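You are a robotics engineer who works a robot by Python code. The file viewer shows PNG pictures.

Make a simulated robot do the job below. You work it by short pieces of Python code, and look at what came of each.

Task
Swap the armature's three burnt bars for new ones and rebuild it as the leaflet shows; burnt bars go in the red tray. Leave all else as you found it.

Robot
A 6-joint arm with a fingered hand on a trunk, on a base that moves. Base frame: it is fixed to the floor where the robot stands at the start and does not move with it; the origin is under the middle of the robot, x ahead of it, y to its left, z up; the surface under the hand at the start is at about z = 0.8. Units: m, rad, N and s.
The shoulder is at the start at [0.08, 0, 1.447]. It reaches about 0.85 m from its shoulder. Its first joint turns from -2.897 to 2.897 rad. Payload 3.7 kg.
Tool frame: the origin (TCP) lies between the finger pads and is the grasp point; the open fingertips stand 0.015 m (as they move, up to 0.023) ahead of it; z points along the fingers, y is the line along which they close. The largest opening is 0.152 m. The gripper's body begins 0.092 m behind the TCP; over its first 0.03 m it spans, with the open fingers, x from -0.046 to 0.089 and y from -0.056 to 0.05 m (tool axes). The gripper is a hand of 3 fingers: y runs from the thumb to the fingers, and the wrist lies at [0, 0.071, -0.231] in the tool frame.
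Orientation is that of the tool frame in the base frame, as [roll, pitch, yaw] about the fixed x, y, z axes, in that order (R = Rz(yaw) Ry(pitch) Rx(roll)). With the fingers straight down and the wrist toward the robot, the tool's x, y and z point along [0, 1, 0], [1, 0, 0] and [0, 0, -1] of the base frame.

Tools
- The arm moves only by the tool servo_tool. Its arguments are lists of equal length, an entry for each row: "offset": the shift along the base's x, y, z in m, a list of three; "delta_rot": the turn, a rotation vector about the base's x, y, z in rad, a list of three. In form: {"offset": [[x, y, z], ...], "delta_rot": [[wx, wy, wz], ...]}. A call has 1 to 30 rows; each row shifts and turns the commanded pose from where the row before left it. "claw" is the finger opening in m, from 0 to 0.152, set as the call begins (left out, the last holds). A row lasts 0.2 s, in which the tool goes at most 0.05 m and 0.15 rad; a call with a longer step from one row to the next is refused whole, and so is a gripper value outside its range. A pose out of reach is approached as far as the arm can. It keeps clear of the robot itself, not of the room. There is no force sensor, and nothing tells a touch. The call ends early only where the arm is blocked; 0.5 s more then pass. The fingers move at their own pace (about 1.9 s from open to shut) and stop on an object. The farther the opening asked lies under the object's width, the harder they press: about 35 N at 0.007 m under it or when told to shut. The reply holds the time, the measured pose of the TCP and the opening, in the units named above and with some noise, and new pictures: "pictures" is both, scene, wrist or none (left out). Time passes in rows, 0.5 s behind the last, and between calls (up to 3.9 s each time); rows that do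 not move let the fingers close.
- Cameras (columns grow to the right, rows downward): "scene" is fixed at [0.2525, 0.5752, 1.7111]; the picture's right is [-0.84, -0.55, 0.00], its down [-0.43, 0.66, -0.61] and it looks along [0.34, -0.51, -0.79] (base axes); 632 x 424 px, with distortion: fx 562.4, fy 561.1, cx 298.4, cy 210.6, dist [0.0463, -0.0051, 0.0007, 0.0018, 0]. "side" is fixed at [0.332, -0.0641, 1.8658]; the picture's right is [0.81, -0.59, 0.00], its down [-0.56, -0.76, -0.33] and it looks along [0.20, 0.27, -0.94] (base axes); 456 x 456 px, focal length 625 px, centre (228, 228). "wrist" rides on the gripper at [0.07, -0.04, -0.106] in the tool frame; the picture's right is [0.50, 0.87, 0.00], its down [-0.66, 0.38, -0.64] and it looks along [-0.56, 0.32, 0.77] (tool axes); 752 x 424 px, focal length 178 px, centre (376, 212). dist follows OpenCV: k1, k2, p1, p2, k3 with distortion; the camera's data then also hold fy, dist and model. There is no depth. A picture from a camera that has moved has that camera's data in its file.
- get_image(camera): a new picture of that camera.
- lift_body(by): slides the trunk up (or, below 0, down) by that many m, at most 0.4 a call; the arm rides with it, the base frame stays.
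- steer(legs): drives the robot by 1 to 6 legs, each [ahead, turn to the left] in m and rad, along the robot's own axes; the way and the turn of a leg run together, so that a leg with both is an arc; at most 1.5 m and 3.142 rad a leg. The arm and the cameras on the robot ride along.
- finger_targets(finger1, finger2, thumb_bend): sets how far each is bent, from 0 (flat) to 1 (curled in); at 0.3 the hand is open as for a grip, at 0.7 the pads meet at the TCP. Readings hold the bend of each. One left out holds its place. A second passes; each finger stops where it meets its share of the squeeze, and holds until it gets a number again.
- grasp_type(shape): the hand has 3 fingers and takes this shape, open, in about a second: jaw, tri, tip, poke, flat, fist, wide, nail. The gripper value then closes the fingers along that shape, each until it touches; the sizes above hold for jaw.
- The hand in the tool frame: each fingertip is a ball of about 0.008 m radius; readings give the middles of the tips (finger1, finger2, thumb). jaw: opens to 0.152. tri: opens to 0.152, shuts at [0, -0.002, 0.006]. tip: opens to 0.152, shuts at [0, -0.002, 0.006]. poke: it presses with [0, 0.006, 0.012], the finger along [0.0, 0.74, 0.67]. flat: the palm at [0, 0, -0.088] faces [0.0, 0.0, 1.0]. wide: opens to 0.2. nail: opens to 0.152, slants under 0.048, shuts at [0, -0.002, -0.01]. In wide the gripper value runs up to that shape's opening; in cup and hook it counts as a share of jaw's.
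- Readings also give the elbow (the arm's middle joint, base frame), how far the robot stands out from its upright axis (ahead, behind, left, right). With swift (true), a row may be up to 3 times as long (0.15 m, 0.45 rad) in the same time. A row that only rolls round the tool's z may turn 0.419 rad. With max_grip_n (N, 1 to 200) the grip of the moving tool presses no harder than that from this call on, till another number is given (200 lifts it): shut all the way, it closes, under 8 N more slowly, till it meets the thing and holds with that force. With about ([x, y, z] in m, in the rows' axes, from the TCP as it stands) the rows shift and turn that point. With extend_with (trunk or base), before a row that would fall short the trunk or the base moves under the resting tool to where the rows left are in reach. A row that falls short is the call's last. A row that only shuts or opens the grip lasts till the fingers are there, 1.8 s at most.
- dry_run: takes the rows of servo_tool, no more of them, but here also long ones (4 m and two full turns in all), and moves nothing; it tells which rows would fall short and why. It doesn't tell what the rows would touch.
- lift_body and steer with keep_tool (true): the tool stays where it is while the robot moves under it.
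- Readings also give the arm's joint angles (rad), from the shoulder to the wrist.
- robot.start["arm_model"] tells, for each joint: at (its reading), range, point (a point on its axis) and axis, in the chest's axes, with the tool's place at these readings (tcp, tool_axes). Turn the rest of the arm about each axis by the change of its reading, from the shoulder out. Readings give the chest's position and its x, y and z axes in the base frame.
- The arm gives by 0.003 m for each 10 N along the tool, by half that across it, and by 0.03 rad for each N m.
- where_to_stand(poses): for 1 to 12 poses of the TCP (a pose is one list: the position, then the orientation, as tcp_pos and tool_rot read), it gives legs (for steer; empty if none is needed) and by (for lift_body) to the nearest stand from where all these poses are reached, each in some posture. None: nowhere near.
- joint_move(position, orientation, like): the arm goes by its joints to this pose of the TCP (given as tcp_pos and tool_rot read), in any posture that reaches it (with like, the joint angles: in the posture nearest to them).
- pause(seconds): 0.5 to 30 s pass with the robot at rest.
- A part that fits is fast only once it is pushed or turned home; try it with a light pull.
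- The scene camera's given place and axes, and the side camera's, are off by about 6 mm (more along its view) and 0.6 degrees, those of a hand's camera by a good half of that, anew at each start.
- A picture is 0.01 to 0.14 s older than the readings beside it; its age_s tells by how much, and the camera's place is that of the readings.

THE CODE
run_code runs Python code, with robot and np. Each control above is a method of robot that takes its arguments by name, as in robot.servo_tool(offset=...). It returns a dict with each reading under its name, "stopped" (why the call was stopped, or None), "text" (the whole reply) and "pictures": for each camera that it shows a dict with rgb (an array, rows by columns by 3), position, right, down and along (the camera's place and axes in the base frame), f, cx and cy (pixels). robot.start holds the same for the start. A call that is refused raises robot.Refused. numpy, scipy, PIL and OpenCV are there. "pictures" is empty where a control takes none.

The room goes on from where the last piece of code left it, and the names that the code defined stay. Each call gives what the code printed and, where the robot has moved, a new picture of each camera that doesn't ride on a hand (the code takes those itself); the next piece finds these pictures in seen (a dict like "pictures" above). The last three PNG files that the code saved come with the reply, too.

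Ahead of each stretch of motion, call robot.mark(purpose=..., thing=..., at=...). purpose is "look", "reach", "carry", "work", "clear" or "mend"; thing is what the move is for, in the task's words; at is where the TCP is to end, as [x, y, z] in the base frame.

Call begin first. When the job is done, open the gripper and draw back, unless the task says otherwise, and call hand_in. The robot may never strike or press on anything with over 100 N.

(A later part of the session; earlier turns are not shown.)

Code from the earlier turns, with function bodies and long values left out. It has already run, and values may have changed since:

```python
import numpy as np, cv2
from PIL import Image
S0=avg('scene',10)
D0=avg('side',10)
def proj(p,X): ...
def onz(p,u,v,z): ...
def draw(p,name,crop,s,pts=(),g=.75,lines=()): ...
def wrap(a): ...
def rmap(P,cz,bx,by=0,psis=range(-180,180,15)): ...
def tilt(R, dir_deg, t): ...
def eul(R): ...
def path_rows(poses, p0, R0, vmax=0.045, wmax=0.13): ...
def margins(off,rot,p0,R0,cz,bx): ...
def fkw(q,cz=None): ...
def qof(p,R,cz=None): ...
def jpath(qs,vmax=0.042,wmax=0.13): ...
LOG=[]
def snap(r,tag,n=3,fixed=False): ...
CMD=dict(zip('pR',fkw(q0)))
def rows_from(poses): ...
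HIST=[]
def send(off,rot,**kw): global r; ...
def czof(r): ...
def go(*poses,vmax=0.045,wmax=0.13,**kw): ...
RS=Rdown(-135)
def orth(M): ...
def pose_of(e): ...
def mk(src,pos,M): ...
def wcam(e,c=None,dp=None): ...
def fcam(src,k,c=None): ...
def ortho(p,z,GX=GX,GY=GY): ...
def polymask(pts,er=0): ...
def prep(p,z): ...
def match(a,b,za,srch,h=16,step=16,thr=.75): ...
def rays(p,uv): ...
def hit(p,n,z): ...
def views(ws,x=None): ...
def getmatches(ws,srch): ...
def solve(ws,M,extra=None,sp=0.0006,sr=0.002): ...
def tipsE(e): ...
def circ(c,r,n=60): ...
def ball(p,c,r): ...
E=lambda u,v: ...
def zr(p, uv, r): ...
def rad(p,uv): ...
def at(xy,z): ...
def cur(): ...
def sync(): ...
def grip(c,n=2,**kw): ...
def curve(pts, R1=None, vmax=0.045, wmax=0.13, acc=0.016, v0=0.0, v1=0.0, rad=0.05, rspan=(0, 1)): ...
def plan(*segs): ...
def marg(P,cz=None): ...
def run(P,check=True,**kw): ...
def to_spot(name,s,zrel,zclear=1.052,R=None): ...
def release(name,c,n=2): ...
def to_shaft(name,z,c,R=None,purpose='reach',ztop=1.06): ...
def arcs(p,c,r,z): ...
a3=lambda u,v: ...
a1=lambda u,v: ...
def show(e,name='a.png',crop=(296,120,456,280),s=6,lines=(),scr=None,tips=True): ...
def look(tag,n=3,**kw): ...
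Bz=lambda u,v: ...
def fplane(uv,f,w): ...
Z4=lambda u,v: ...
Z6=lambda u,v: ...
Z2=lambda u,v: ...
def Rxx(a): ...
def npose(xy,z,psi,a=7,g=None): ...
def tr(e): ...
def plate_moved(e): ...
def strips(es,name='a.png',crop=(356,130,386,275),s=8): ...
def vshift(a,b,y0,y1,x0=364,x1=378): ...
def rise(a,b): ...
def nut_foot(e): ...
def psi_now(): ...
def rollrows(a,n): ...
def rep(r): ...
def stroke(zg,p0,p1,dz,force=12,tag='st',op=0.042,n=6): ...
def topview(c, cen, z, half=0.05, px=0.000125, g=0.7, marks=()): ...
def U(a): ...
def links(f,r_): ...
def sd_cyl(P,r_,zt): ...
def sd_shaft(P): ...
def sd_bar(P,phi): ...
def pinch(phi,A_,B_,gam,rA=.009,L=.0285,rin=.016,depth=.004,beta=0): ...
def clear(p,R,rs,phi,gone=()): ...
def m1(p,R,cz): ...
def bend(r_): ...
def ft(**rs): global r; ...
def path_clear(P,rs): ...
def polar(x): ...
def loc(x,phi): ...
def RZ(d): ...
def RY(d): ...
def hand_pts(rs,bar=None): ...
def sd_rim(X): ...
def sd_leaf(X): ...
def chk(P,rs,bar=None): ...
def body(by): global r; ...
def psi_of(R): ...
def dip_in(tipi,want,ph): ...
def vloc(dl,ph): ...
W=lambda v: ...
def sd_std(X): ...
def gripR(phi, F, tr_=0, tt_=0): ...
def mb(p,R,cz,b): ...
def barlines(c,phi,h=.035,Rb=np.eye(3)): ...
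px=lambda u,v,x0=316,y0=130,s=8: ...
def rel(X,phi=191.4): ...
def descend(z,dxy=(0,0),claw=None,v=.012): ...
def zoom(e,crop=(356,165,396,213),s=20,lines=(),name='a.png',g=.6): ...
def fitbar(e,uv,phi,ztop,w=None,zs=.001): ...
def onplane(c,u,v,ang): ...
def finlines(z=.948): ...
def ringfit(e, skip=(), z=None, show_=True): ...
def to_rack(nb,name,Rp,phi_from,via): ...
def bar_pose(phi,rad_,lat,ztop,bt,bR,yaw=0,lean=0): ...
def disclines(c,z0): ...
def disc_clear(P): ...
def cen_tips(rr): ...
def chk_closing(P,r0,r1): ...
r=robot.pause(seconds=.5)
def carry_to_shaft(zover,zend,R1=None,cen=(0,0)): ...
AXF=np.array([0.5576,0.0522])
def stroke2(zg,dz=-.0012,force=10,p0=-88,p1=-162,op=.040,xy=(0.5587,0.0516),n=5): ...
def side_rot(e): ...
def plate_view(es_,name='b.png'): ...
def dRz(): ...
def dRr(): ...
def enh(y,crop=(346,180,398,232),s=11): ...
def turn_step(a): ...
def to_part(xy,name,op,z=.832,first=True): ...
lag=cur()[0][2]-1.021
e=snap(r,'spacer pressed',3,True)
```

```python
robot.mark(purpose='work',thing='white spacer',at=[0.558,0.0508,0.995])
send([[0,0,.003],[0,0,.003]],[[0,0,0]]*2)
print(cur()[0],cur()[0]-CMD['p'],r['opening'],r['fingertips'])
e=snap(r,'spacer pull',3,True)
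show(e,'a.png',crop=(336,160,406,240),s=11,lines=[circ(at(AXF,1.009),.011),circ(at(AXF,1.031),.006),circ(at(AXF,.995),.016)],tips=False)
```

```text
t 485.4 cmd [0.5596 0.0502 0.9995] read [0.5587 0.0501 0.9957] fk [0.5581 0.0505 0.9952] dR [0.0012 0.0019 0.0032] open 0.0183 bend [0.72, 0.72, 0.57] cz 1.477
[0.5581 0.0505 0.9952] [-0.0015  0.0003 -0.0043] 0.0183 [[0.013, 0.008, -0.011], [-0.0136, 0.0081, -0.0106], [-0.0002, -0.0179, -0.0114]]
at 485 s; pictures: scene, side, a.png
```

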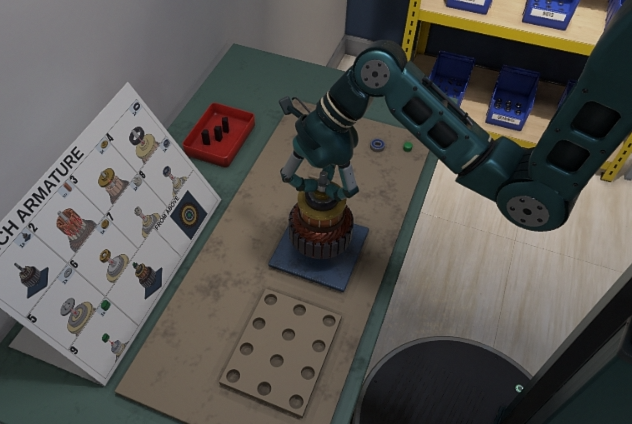

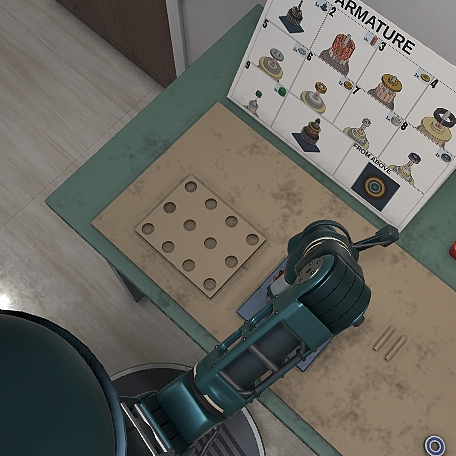

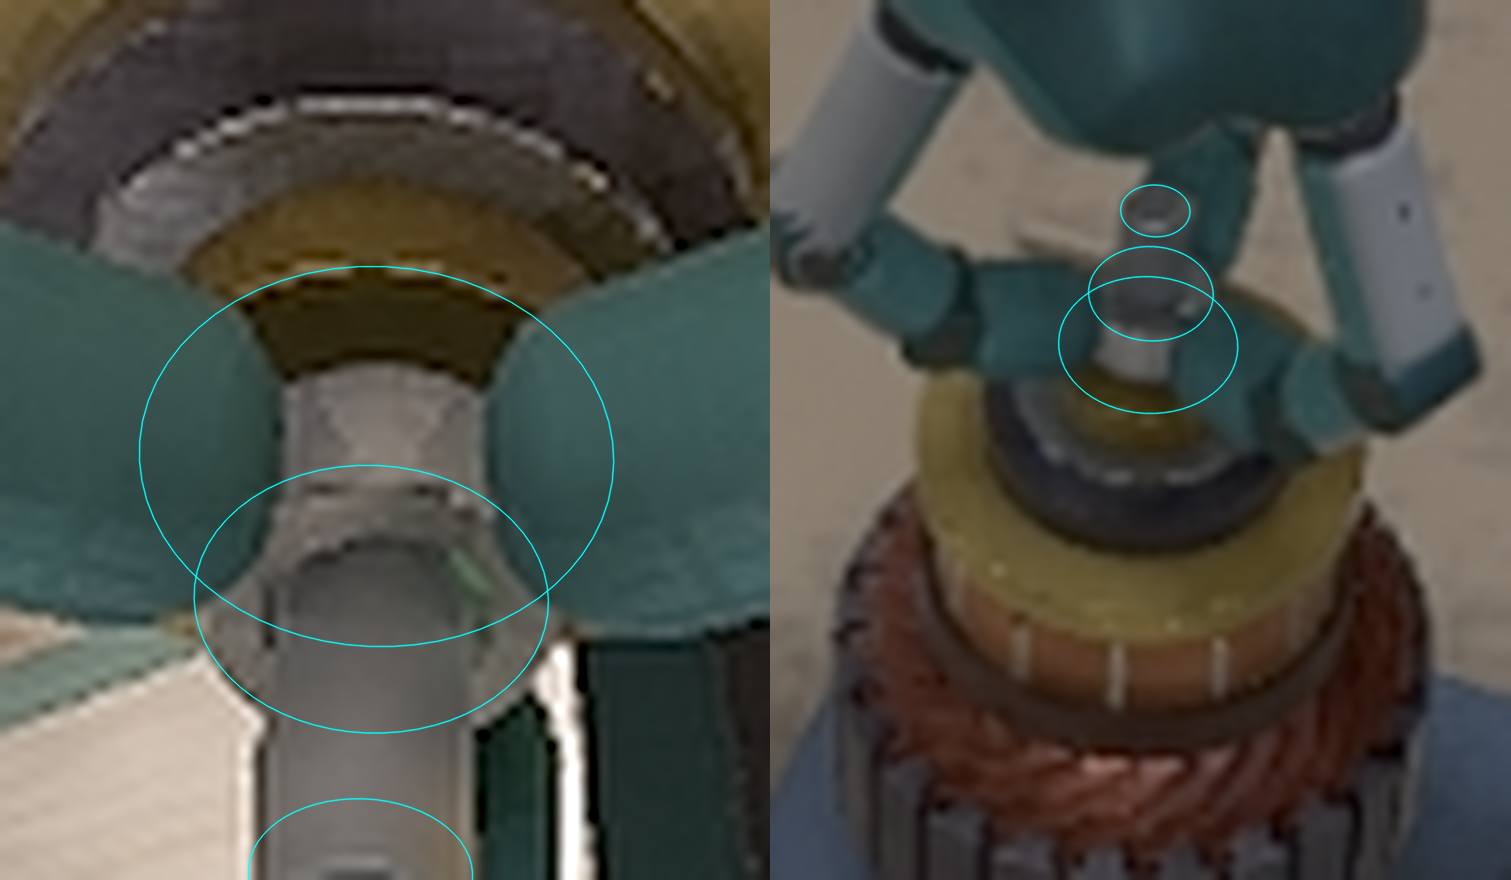

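```python
def vprof(e,rad,z0,z1,n=141,w=.0015,cam='w',cen=AXF):
    # brightness along the near generatrix of a cylinder of radius rad about the axis
    c=wcam(e) if cam=='w' else fcam(e['s'],'s')
    o=np.array(c['position']);d=o[:2]-cen;d/=np.linalg.norm(d);t=np.array([-d[1],d[0]])
    zs=np.linspace(z0,z1,n);img=c.get('f32',c['rgb']).astype(np.float32)
    out=[]
    for s_ in np.linspace(-w,w,5):
        X=np.c_[np.tile(cen+d*np.sqrt(rad**2-s_**2)+t*s_,(n,1)),zs];uv=proj(c,X).astype(np.float32)
        out.append(cv2.remap(img,uv[None,:,0],uv[None,:,1],cv2.INTER_CUBIC)[0])
    return zs,np.mean(out,0)
def vstrip(e,rad,z0,z1,cam='w',cen=AXF,half=.02,sc=14000):
    c=wcam(e) if cam=='w' else fcam(e['s'],'s')
    o=np.array(c['position']);d=o[:2]-cen;d/=np.linalg.norm(d);t=np.array([-d[1],d[0]])
    zs=np.arange(z1,z0,-1/sc);ss=np.arange(-half,half,1/sc);S_,Z_=np.meshgrid(ss,zs)
    X=np.c_[cen+d*rad+S_.reshape(-1,1)*t,Z_.ravel()];uv=proj(c,X).astype(np.float32).reshape(len(zs),len(ss),2)
    im=cv2.remap(c.get('f32',c['rgb']).astype(np.float32),uv[...,0],uv[...,1],cv2.INTER_LANCZOS4)
    im=np.ascontiguousarray((255*(np.clip(im,0,255)/255)**.7).astype(np.uint8))
    for z in np.arange(np.ceil(z0*200)/200,z1,.005):
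        y=int((z1-z)*sc);cv2.line(im,(0,y),(14,y),(0,255,255),1);cv2.putText(im,'%.3f'%z,(16,y+4),0,.4,(0,255,255))
    return im
E=[LOG[16],LOG[-2],LOG[-1]]
Image.fromarray(np.hstack([vstrip(e_,.011,.975,1.045,half=.014) for e_ in E])).save('a.png')
Image.fromarray(np.hstack([vstrip(e_,.011,.975,1.055,cam='s',half=.016,sc=11000) for e_ in E])).save('b.png')
zoom(dict(w=S0),(0,80,230,400),4,'c.png') if False else Image.fromarray(draw(fcam(D0,'d'),None,(220,0,456,240),5)).save('c.png')
```

```text
at 485 s; pictures: a.png, b.png, c.png
```

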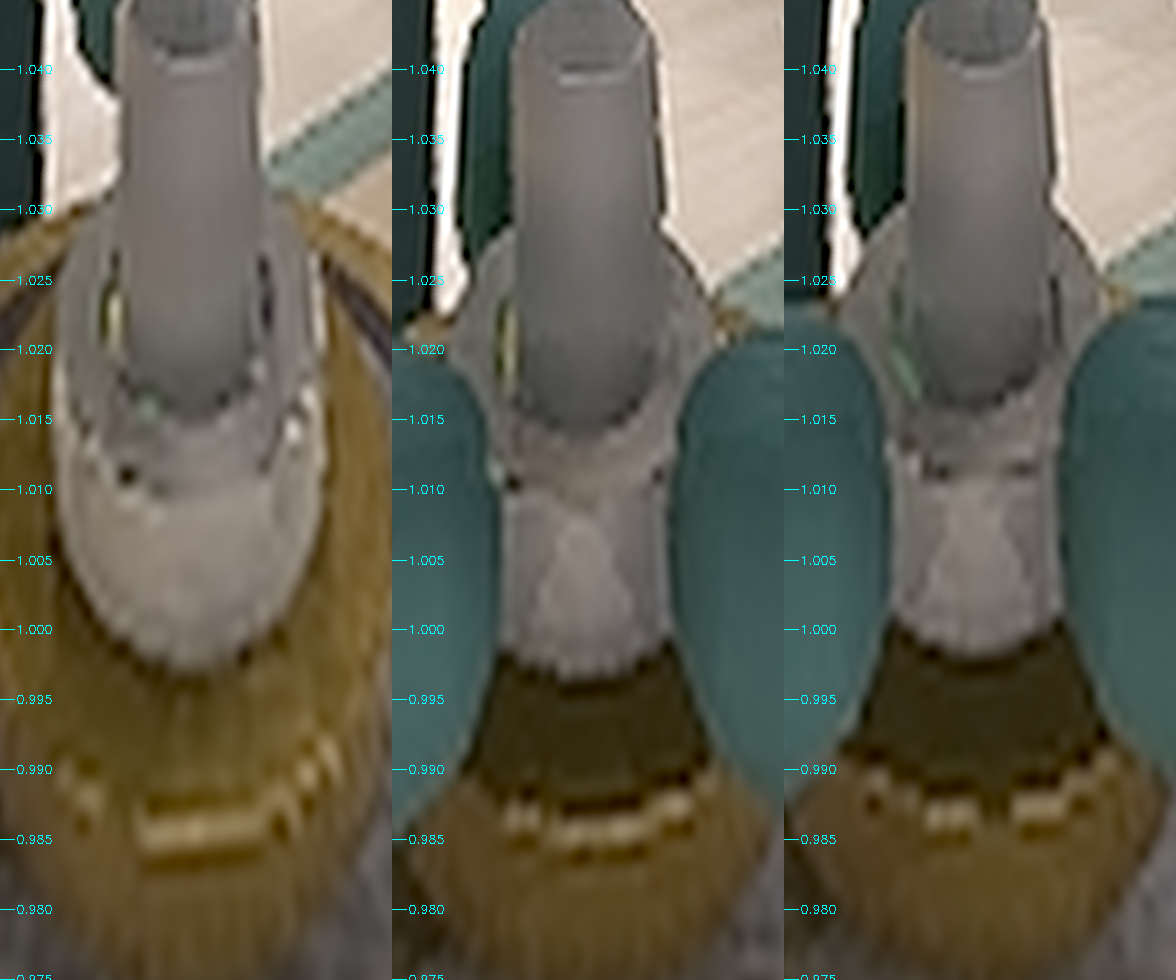

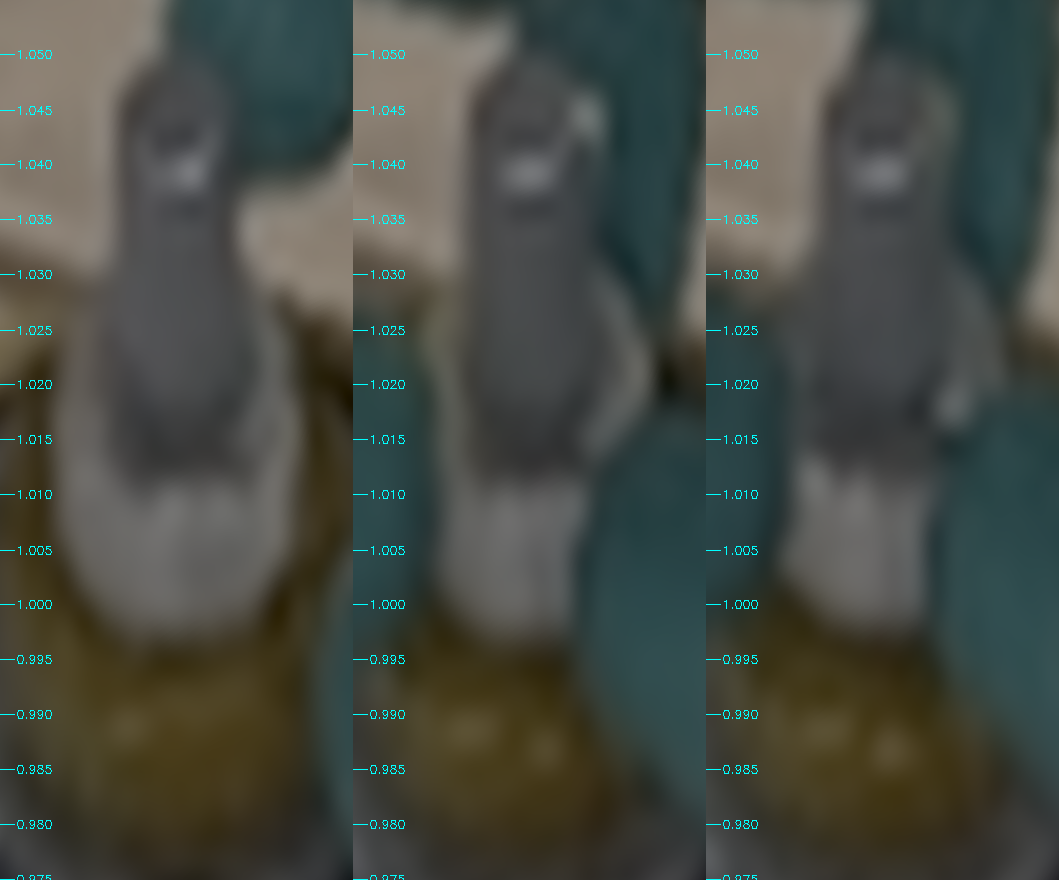

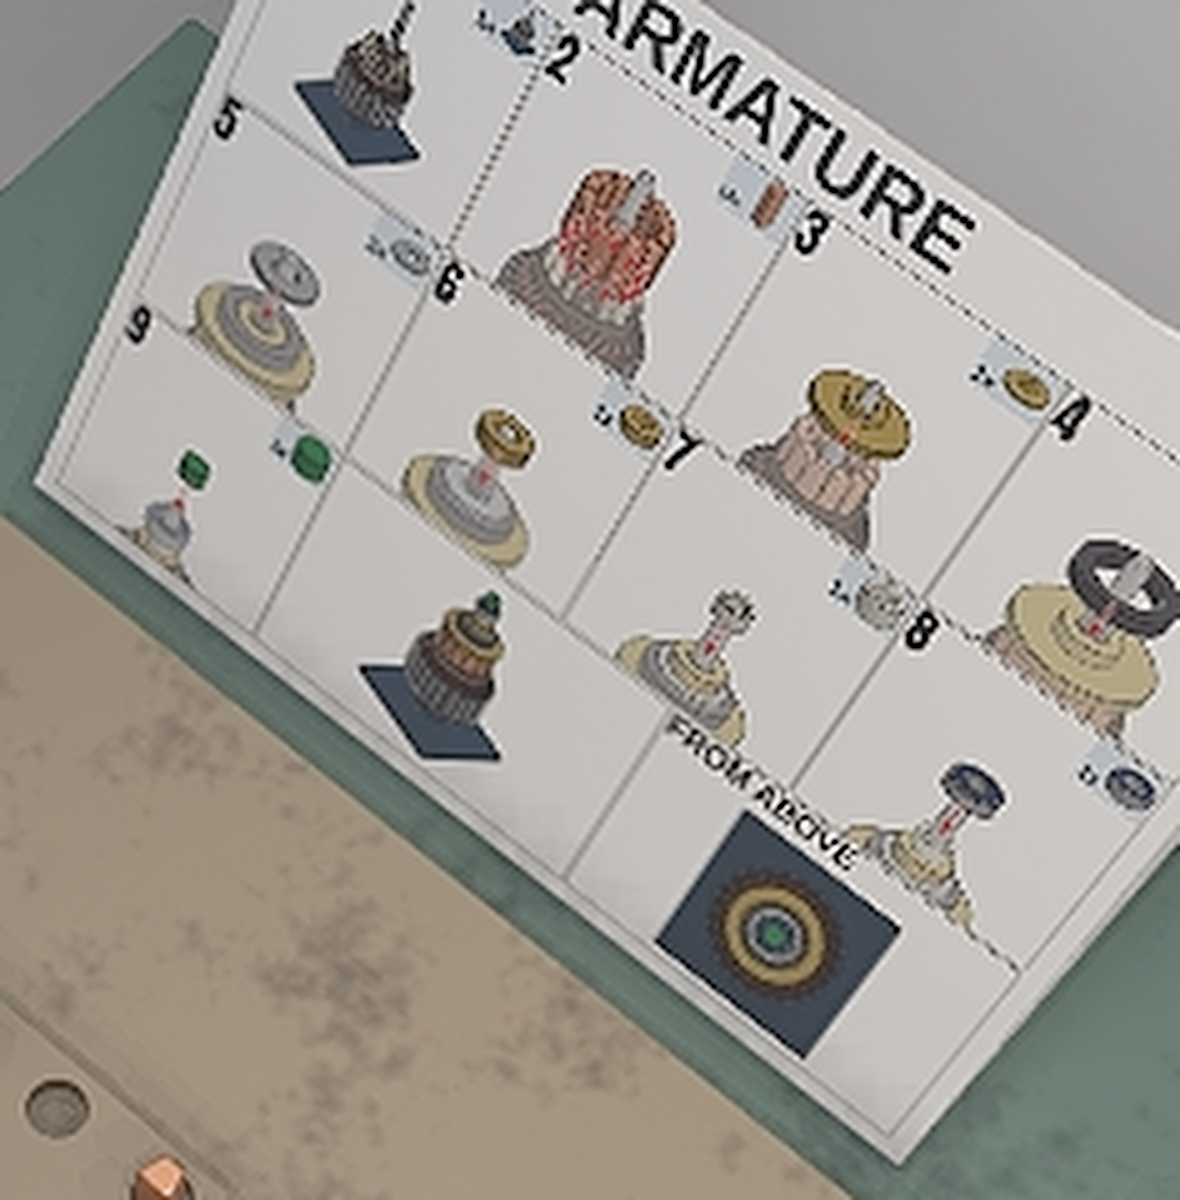

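```python
robot.mark(purpose='work',thing='white spacer',at=[0.558,0.0508,0.9925])
dz=[.005,.008,.006,0,-.005,-.008,-.006,-.003,-.002,-.002,-.0015]
send([[0,0,d] for d in dz],[[0,0,0]]*len(dz),claw=0.0,max_grip_n=22)
print(cur()[0],cur()[0]-CMD['p'],r['opening'],r['fingertips'])
e=snap(r,'spacer pressed2',3,True)
E=[LOG[16],LOG[-3],LOG[-1]]
Image.fromarray(np.hstack([vstrip(e_,.011,.975,1.045,half=.014) for e_ in E])).save('a.png')
Image.fromarray(np.hstack([vstrip(e_,.011,.975,1.055,cam='s',half=.016,sc=11000) for e_ in E])).save('b.png')
```

```text
t 488.1 cmd [0.5596 0.0502 0.991 ] read [0.5595 0.0505 0.9921] fk [0.559  0.0506 0.9916] dR [ 0.002  -0.0032  0.0008] open 0.0187 bend [0.73, 0.72, 0.57] cz 1.477
[0.559  0.0506 0.9916] [-0.0006  0.0004  0.0006] 0.0187 [[0.014, 0.0071, -0.0103], [-0.0136, 0.0081, -0.0106], [0.0003, -0.0169, -0.0119]]
at 488 s; pictures: scene, side, a.png, b.png
```

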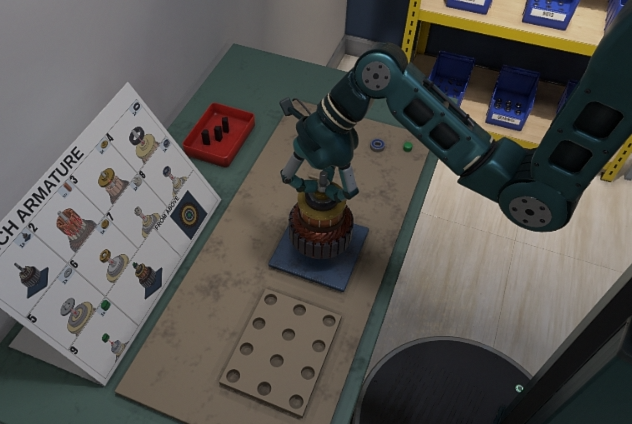

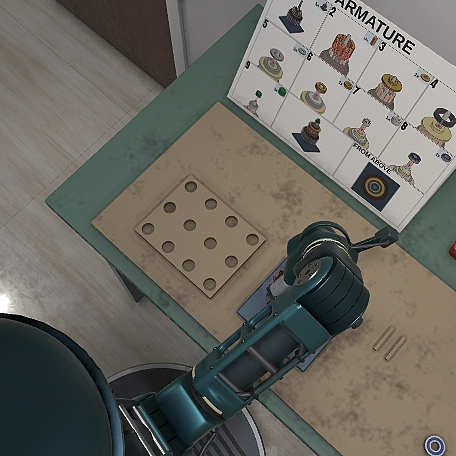

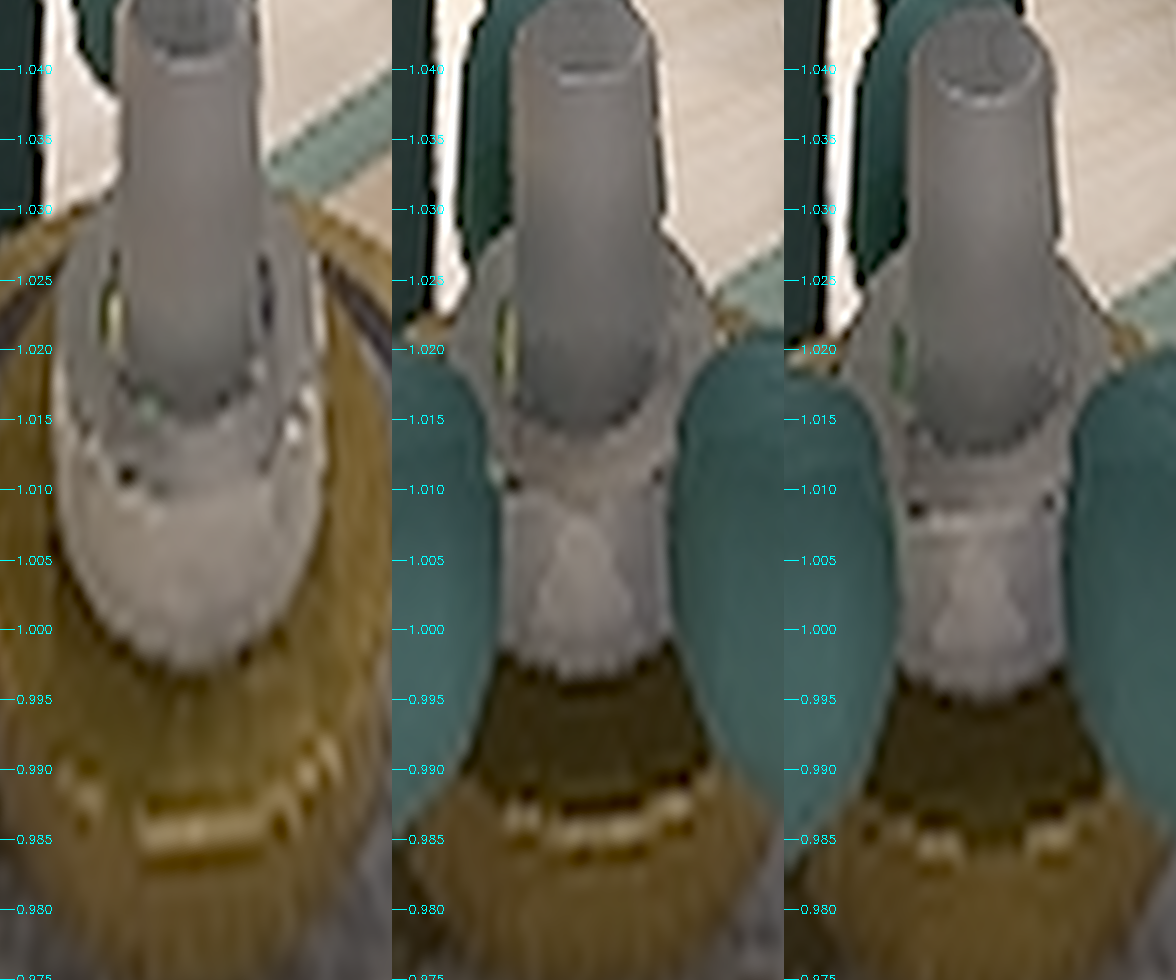

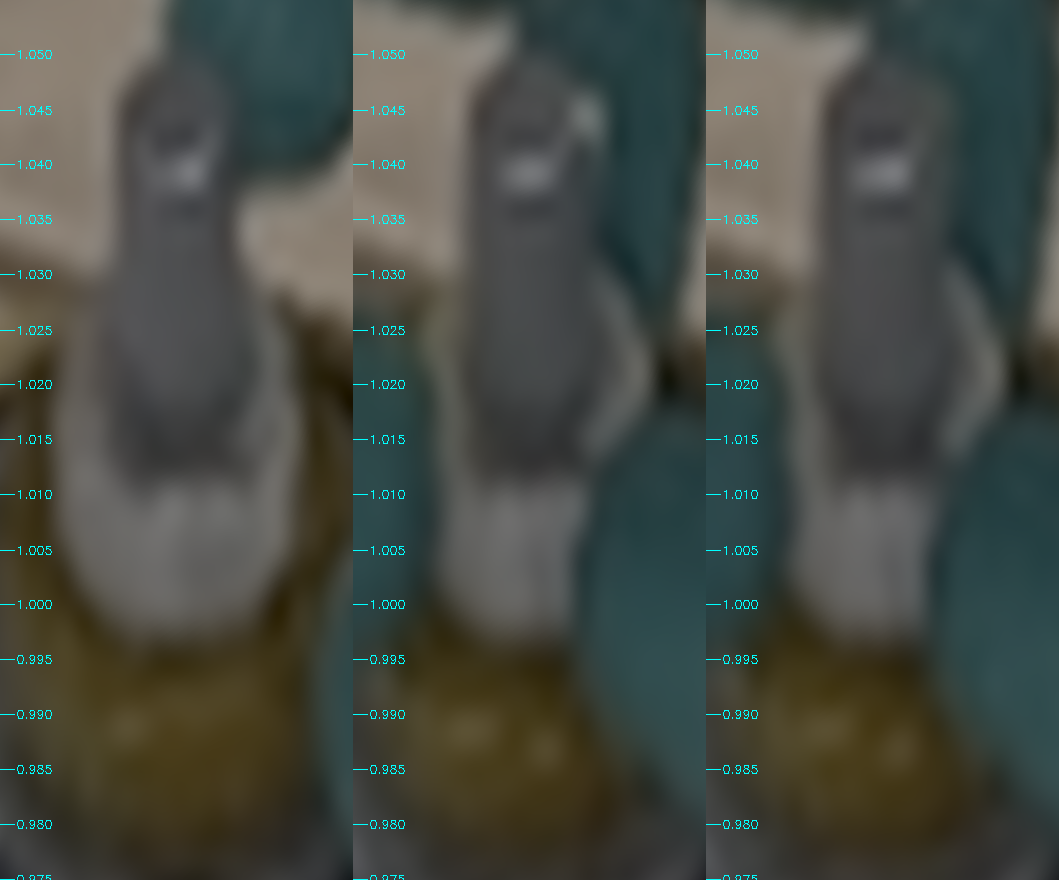

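```python
eg=[x for x in LOG if x['tag']=='spacer gripped'][-1]
BG=onz(wcam(eg),*px(629,133,296,120,6),.8235)[:2];print('bearing',BG,onz(fcam(e['d'],'d'),435,446,.8235))
robot.mark(purpose='clear',thing='white spacer',at=[0.558,0.0508,1.05])
send([[0,0,.0058]],[[0,0,0]])
BG=(BG+np.array([0.5955,-0.248]))/2
to_part(BG,'bearing',.042,z=.830)
e=snap(r,'bearing pre',3,True)
show(e,'a.png',lines=[circ(at(BG,.8235),.0157),circ(at(BG,.8235),.0064)])
Image.fromarray(np.hstack([vstrip(e_,.011,.975,1.055,cam='s',half=.016,sc=11000) for e_ in (LOG[16],e)])).save('b.png')
print(cur()[0],BG)
```

```text
bearing [ 0.5961 -0.2479] [ 0.5968 -0.2479  0.8235]
t 488.8 cmd [0.5596 0.0502 0.9968] read [0.5594 0.0505 0.9925] fk [0.5571 0.0505 0.9927] dR [ 0.0012 -0.0002  0.0026] open 0.0182 bend [0.73, 0.72, 0.57] cz 1.477
t 490.2 cmd [0.5596 0.0502 0.9968] read [0.5593 0.0494 0.9931] fk [0.5566 0.0501 0.9914] dR [-0.0005  0.0038  0.0017] open 0.0413 bend [0.63, 0.64, 0.5] cz 1.477
14 [0.45, 0.38, 0.27, 0.21, 0.19, 0.19, 0.23, 0.27, 0.32, 0.39, 0.51, 0.63, 0.48, 0.4] [[0.002, -0.002, 1.004], [0.002, -0.002, 1.024], [0.003, -0.01, 1.052], [0.01, -0.051, 1.053], [0.016, -0.094, 1.045], [0.022, -0.136, 1.03], [0.026, -0.173, 1.006]]
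t 493.7 cmd [ 0.5975 -0.2483  0.834 ] read [ 0.5986 -0.2487  0.8294] fk [ 0.5973 -0.2486  0.8301] dR [0.0001 0.001  0.0024] open 0.0415 bend [0.64, 0.64, 0.51] cz 1.477
[ 0.5973 -0.2486  0.8301] [ 0.5958 -0.2479]
at 494 s; pictures: scene, side, a.png, b.png
```

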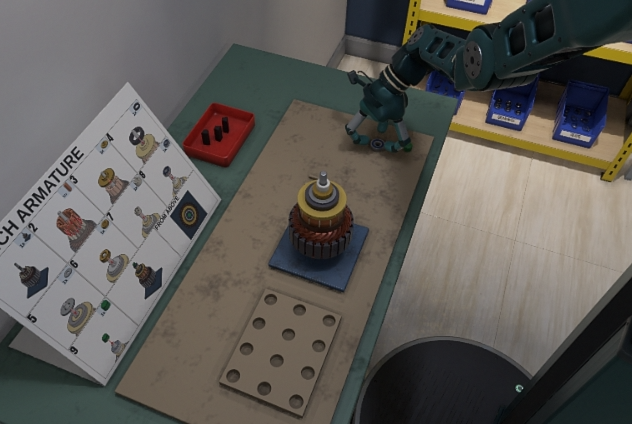

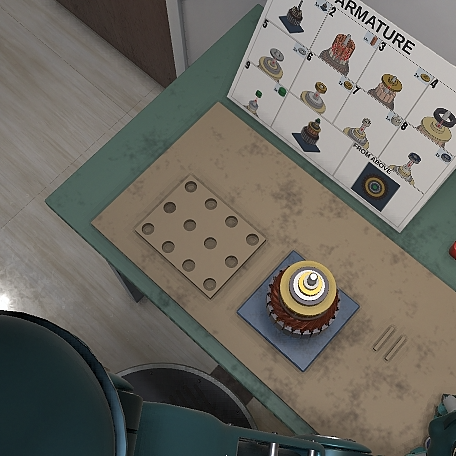

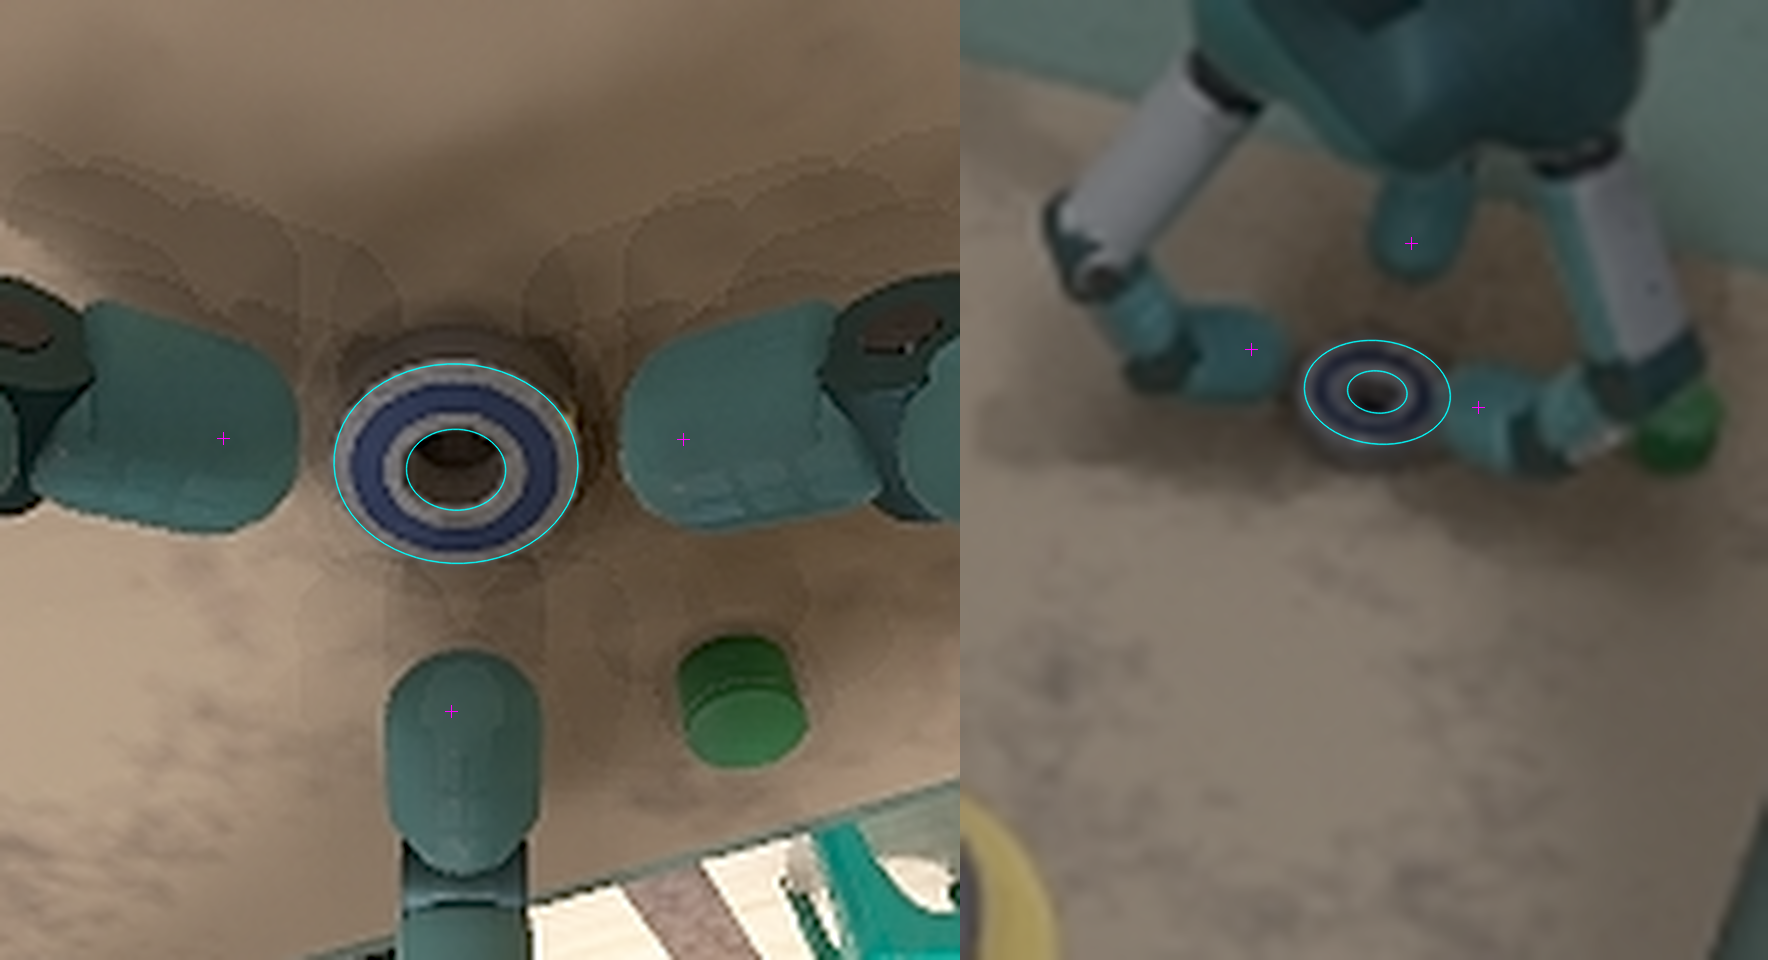

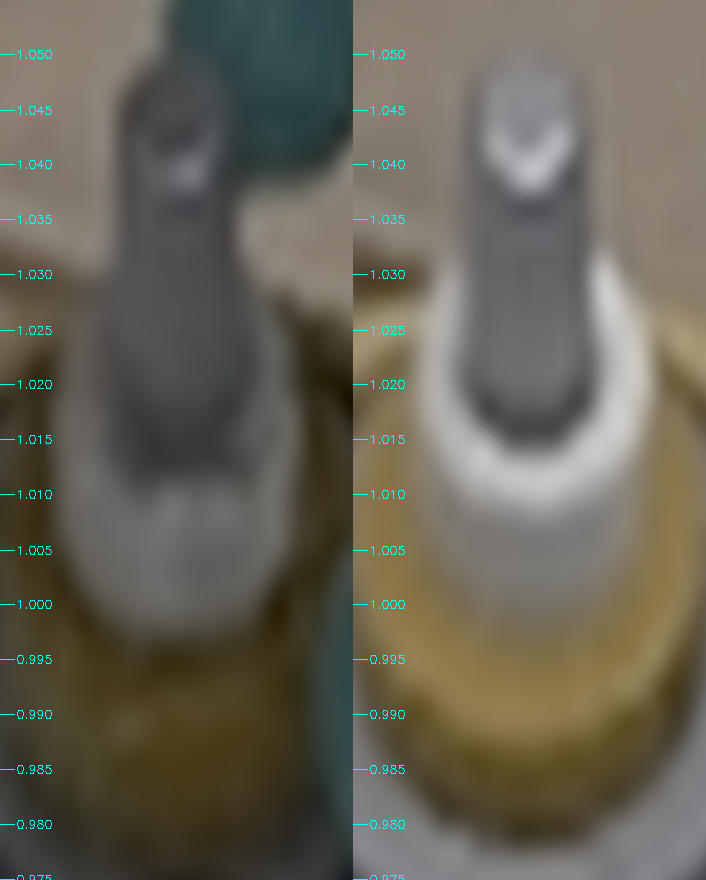

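```python
descend(.8103,(-.0010,-.0003))
print(cur()[0])
grip(0.0,2,max_grip_n=12)
print(cur()[0],r['opening'],r['fingertips'],cen_tips(r))
e=snap(r,'bearing gripped',3,True);p0=pose_of(e)[0]
show(e,'a.png',crop=(336,170,406,240),s=12,lines=[circ(at(BG,.8235),.0157),circ(at(BG,.8235),.0064),circ(at(BG,.8135),.0157)],tips=False)
```

```text
Traceback (most recent call last):
  File "code184", line 1, in <module>
    descend(.8103,(-.0010,-.0003))
    ~~~~~~~^^^^^^^^^^^^^^^^^^^^^^^
  File "code116", line 3, in descend
    return run(plan(dict(pts=[CMD['p']+d],vmax=v,acc=.006)),**kw)
  File "code23", line 29, in run
    assert min(m)>0.02,m
           ^^^^^^^^^^^
AssertionError: [0.37, 0.27, 0.09, -9]
at 494 s; pictures: none, as the robot has not moved
```

```python
d=np.r_[-.001,-.0003,.8103-cur()[0][2]]
P=plan(dict(pts=[CMD['p']+d],vmax=.012,acc=.006));o,w=rows_from(P)
print(robot.dry_run(offset=o,delta_rot=w)['text']);print(r['joint angles'])
```

```text
every row is in reach
fingertips at the last pose, as now bent (base frame): [[0.603, -0.277, 0.82], [0.568, -0.241, 0.82], [0.616, -0.228, 0.82]]
[0.77, 0.546, 0.0, 0.586, 0.749, -1.232, 1.288]
at 494 s; pictures: scene, side
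```

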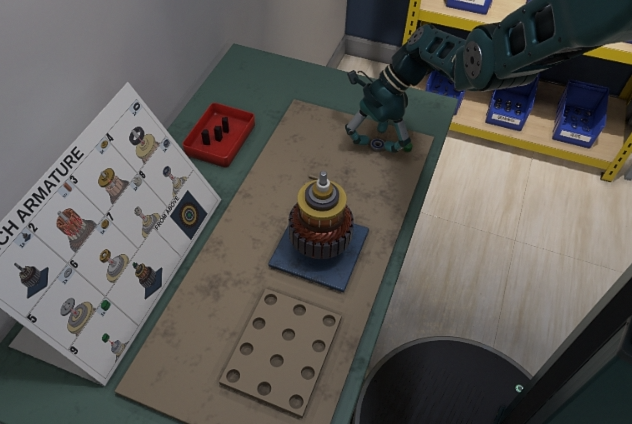

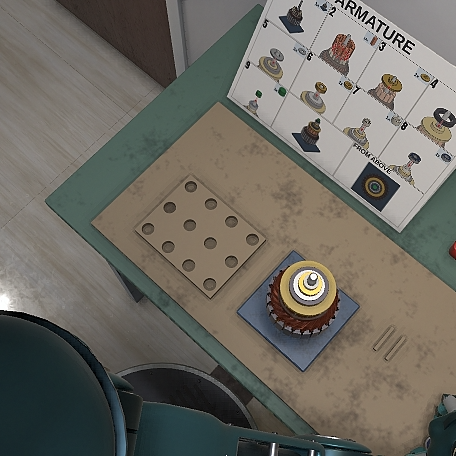

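```python
for cz in (1.477,1.457):
    print(cz,[m1(np.array(p_),RS,cz) for p_ in [(.558,-.045,1.05),(.558,.02,1.055),(.558,.052,1.062),(.57,-.12,1.03),(.539,-.279,.811)]])
body(-.0192)
print(cur()[0],r['fingertips'])
e=snap(r,'bearing low',3,True)
show(e,'a.png',lines=[circ(at(BG,.8235),.0157),circ(at(BG,.8235),.0064)])
```

```text
1.477 [(0.15, 2.3), (0.23, 2.5), (0.24, 2.6), (0.14, 2.1), (0.31, 1.1)]
1.457 [(0.09, 2.4), (0.15, 2.5), (0.17, 2.6), (0.08, 2.2), (0.54, 1.2)]
t 494.7 cmd [ 0.5975 -0.2483  0.8148] read [ 0.5987 -0.247   0.8117] fk [ 0.5968 -0.2482  0.8107] dR [0.0007 0.0017 0.0024] open 0.0415 bend [0.64, 0.64, 0.51] cz 1.458
moved -0.019 None
[ 0.5968 -0.2482  0.8107] [[0.0249, 0.0141, -0.0101], [-0.0257, 0.0137, -0.0099], [0.0004, -0.0288, -0.0103]]
at 495 s; pictures: scene, side, a.png
```

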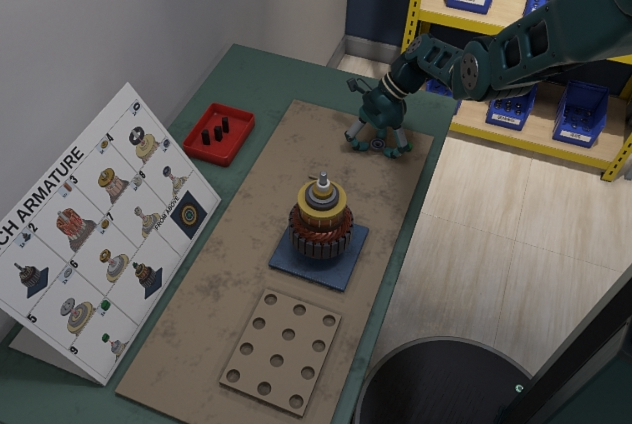

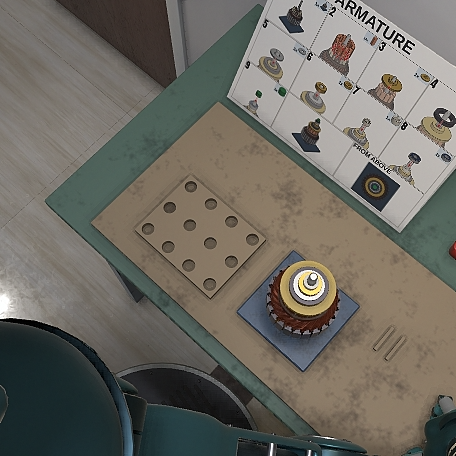

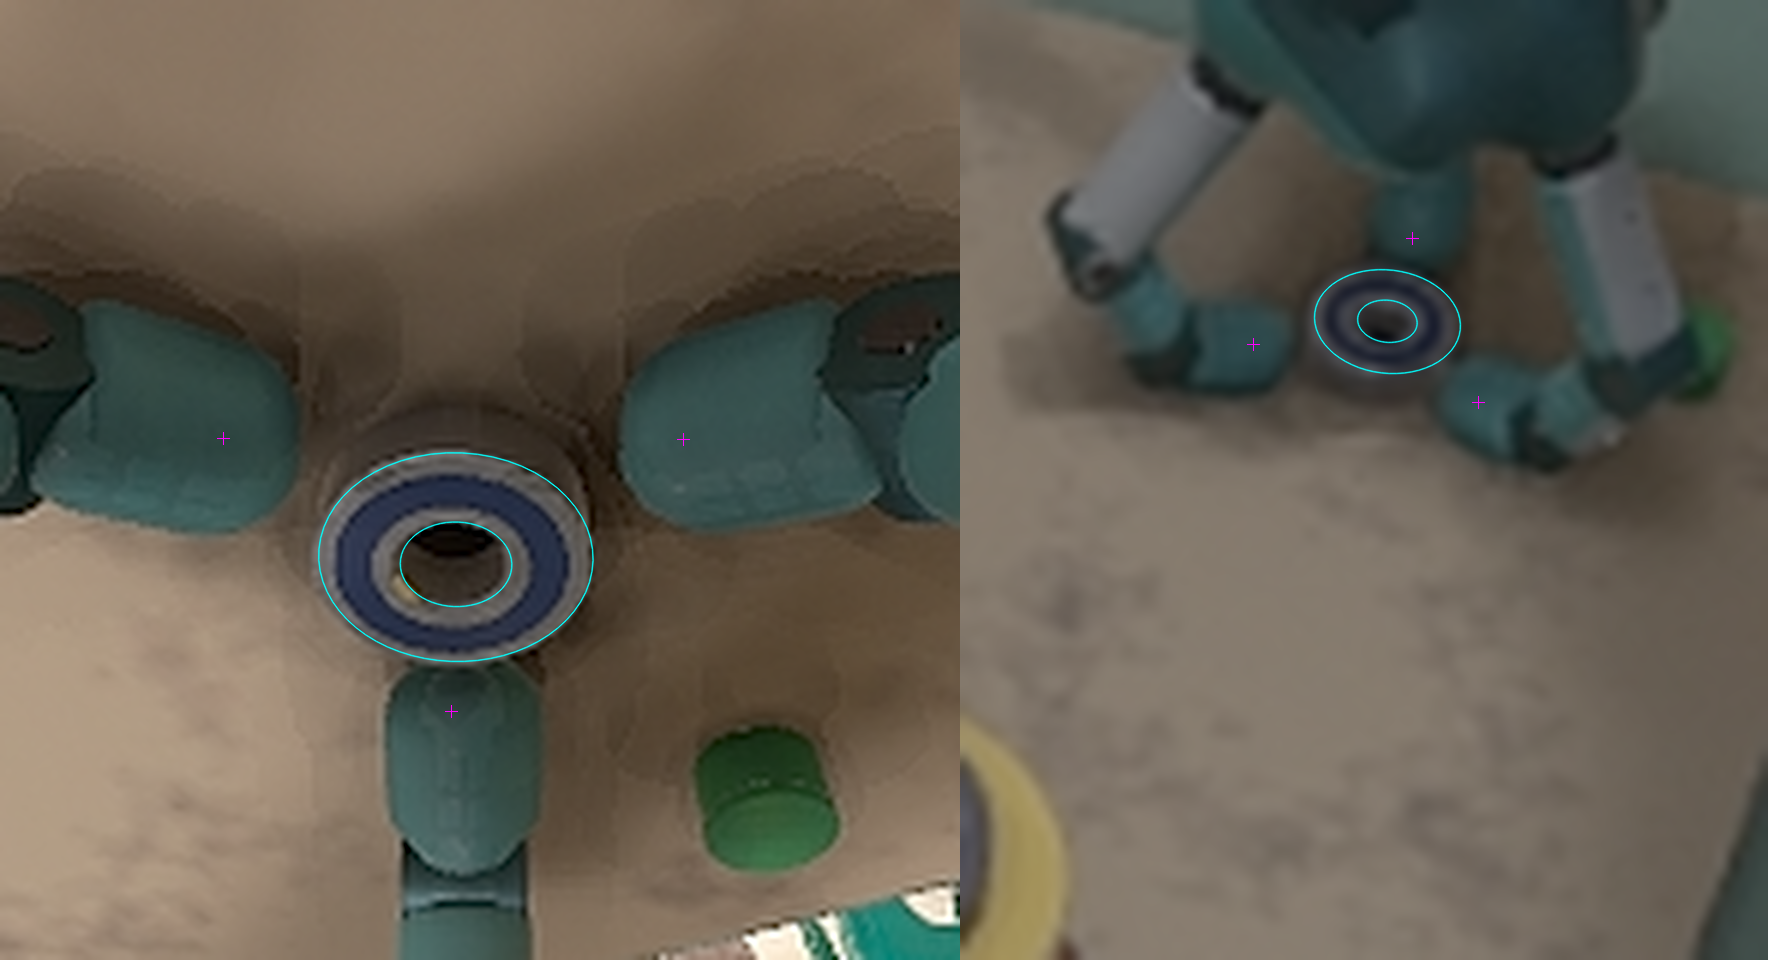

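```python
grip(0.0,2,max_grip_n=14)
print(cur()[0],r['opening'],r['fingertips'],cen_tips(r))
e=snap(r,'bearing gripped',3,True);p0=pose_of(e)[0]
show(e,'a.png',crop=(336,170,406,240),s=12,lines=[circ(at(BG,.8235),.0157),circ(at(BG,.8235),.0064),circ(at(BG,.8135),.0157)],tips=False)
```

```text
t 496.0 cmd [ 0.5975 -0.2483  0.8148] read [ 0.5988 -0.2469  0.8113] fk [ 0.5972 -0.2488  0.8109] dR [-0.0007  0.0011  0.0012] open 0.0282 bend [0.7, 0.7, 0.54] cz 1.458
[ 0.5972 -0.2488  0.8109] 0.0282 [[0.0185, 0.0112, -0.0108], [-0.0174, 0.0103, -0.0101], [0.0001, -0.0235, -0.0108]] [ 0.0009 -0.0017  0.    ]
at 496 s; pictures: scene, side, a.png
```

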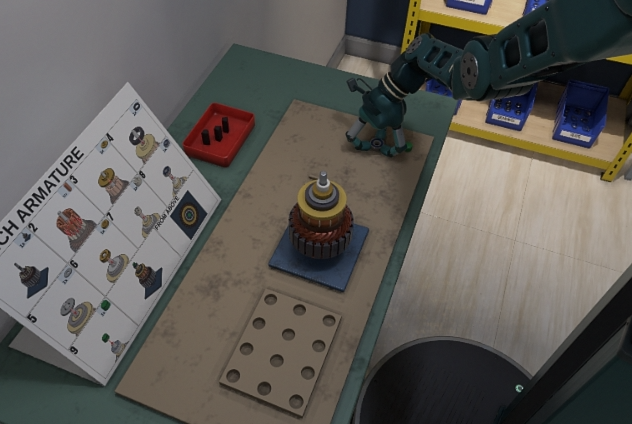

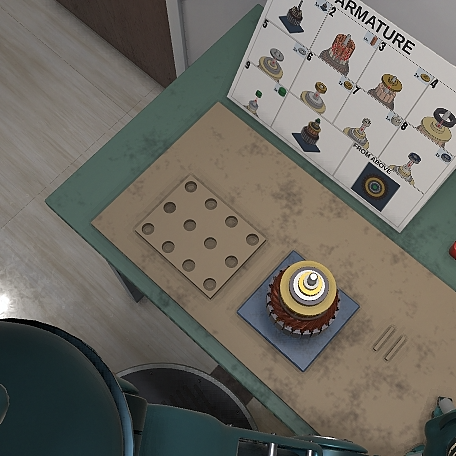

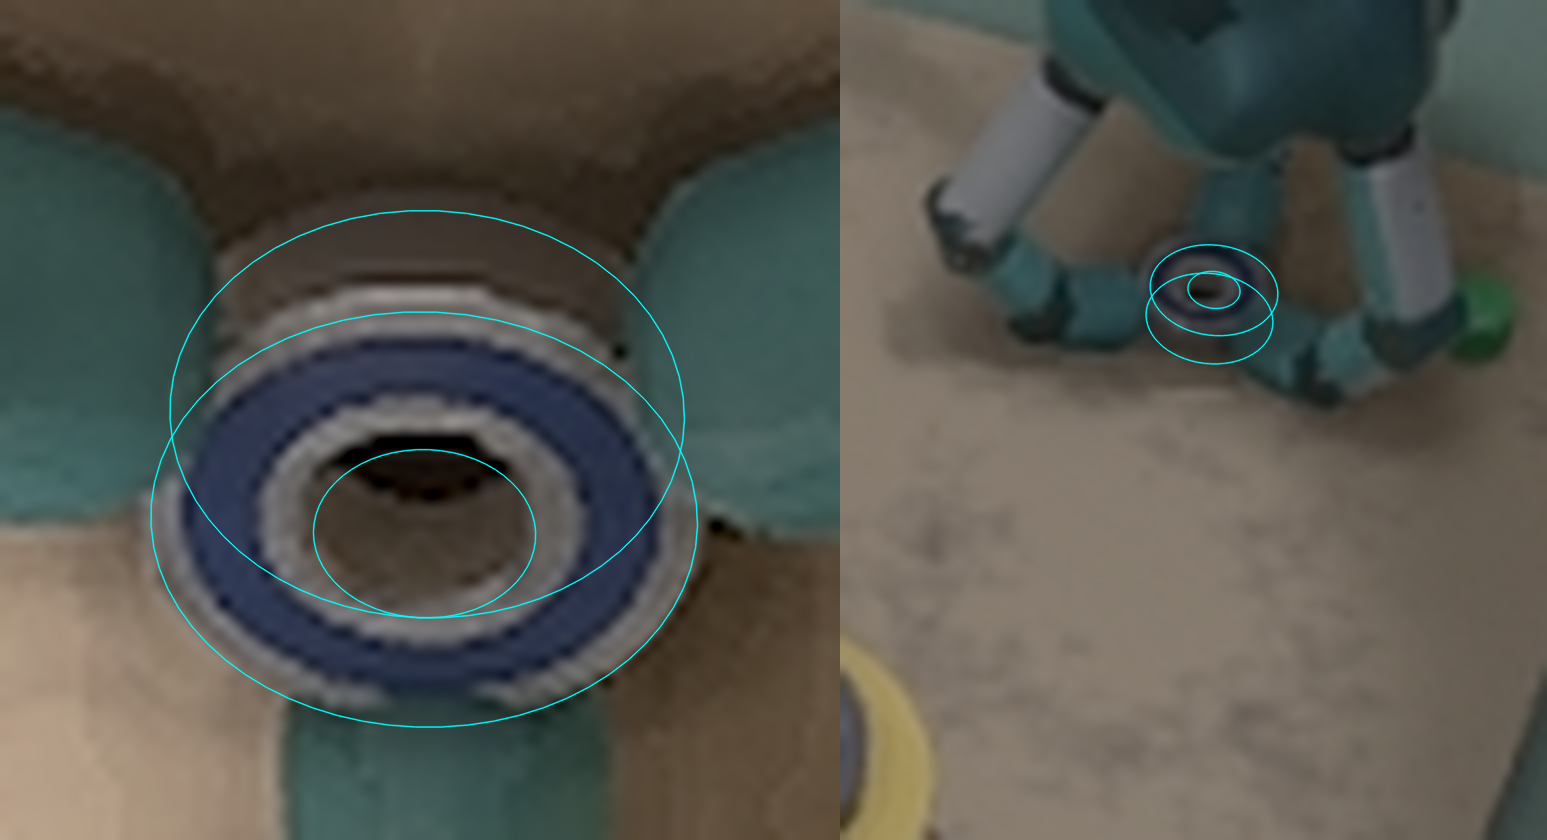

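```python
qb=onz(wcam(e),*px(421,515,336,170,12),.8235)-p0;print('in hand',qb)
el=[x for x in LOG if x['tag']=='bearing low'][-1];ep=[x for x in LOG if x['tag']=='bearing pre'][-1]
print('cap',onz(wcam(el),*px(771,830,296,120,6),.8275),onz(wcam(ep),*px(747,730,296,120,6),.8275))
robot.mark(purpose='carry',thing='bearing',at=[0.5573,0.0512,1.006])
carry_to_shaft(1.046,1.0335,cen=qb[:2]+[-.0003,.0003])
print(cur()[0],cur()[0]+qb,r['opening'],r['fingertips'],cen_tips(r))
e=snap(r,'bearing over shaft',3,True)
p0=pose_of(e)[0];q=p0+qb
show(e,'a.png',crop=(336,160,406,240),s=11,lines=[circ(q,.0157),circ(q,.0064),circ(at(AXF,1.031),.006),circ(at(AXF,1.009),.011)],tips=False)
```

```text
in hand [0.0002 0.0006 0.0126]
cap [ 0.5409 -0.2783  0.8275] [ 0.5398 -0.2789  0.8275]
15 [0.47, 0.61, 0.55, 0.43, 0.31, 0.23, 0.19, 0.16, 0.14, 0.12, 0.13, 0.16, 0.2, 0.24, 0.27]
[227, 227, 227, 227, 218, 189, 151, 114, 76, 99, 99, 99, 99, 99, 99]
t 499.5 cmd [0.5593 0.0507 1.036 ] read [0.5605 0.0504 1.0328] fk [0.5583 0.051  1.0323] dR [-0.0002  0.0033  0.0022] open 0.0271 bend [0.7, 0.7, 0.54] cz 1.458
[0.5583 0.051  1.0323] [0.5585 0.0515 1.0449] 0.0271 [[0.0185, 0.0112, -0.0108], [-0.0174, 0.0103, -0.0101], [0.0001, -0.0235, -0.0108]] [ 0.0009 -0.0017  0.    ]
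at 499 s; pictures: scene, side, a.png
```

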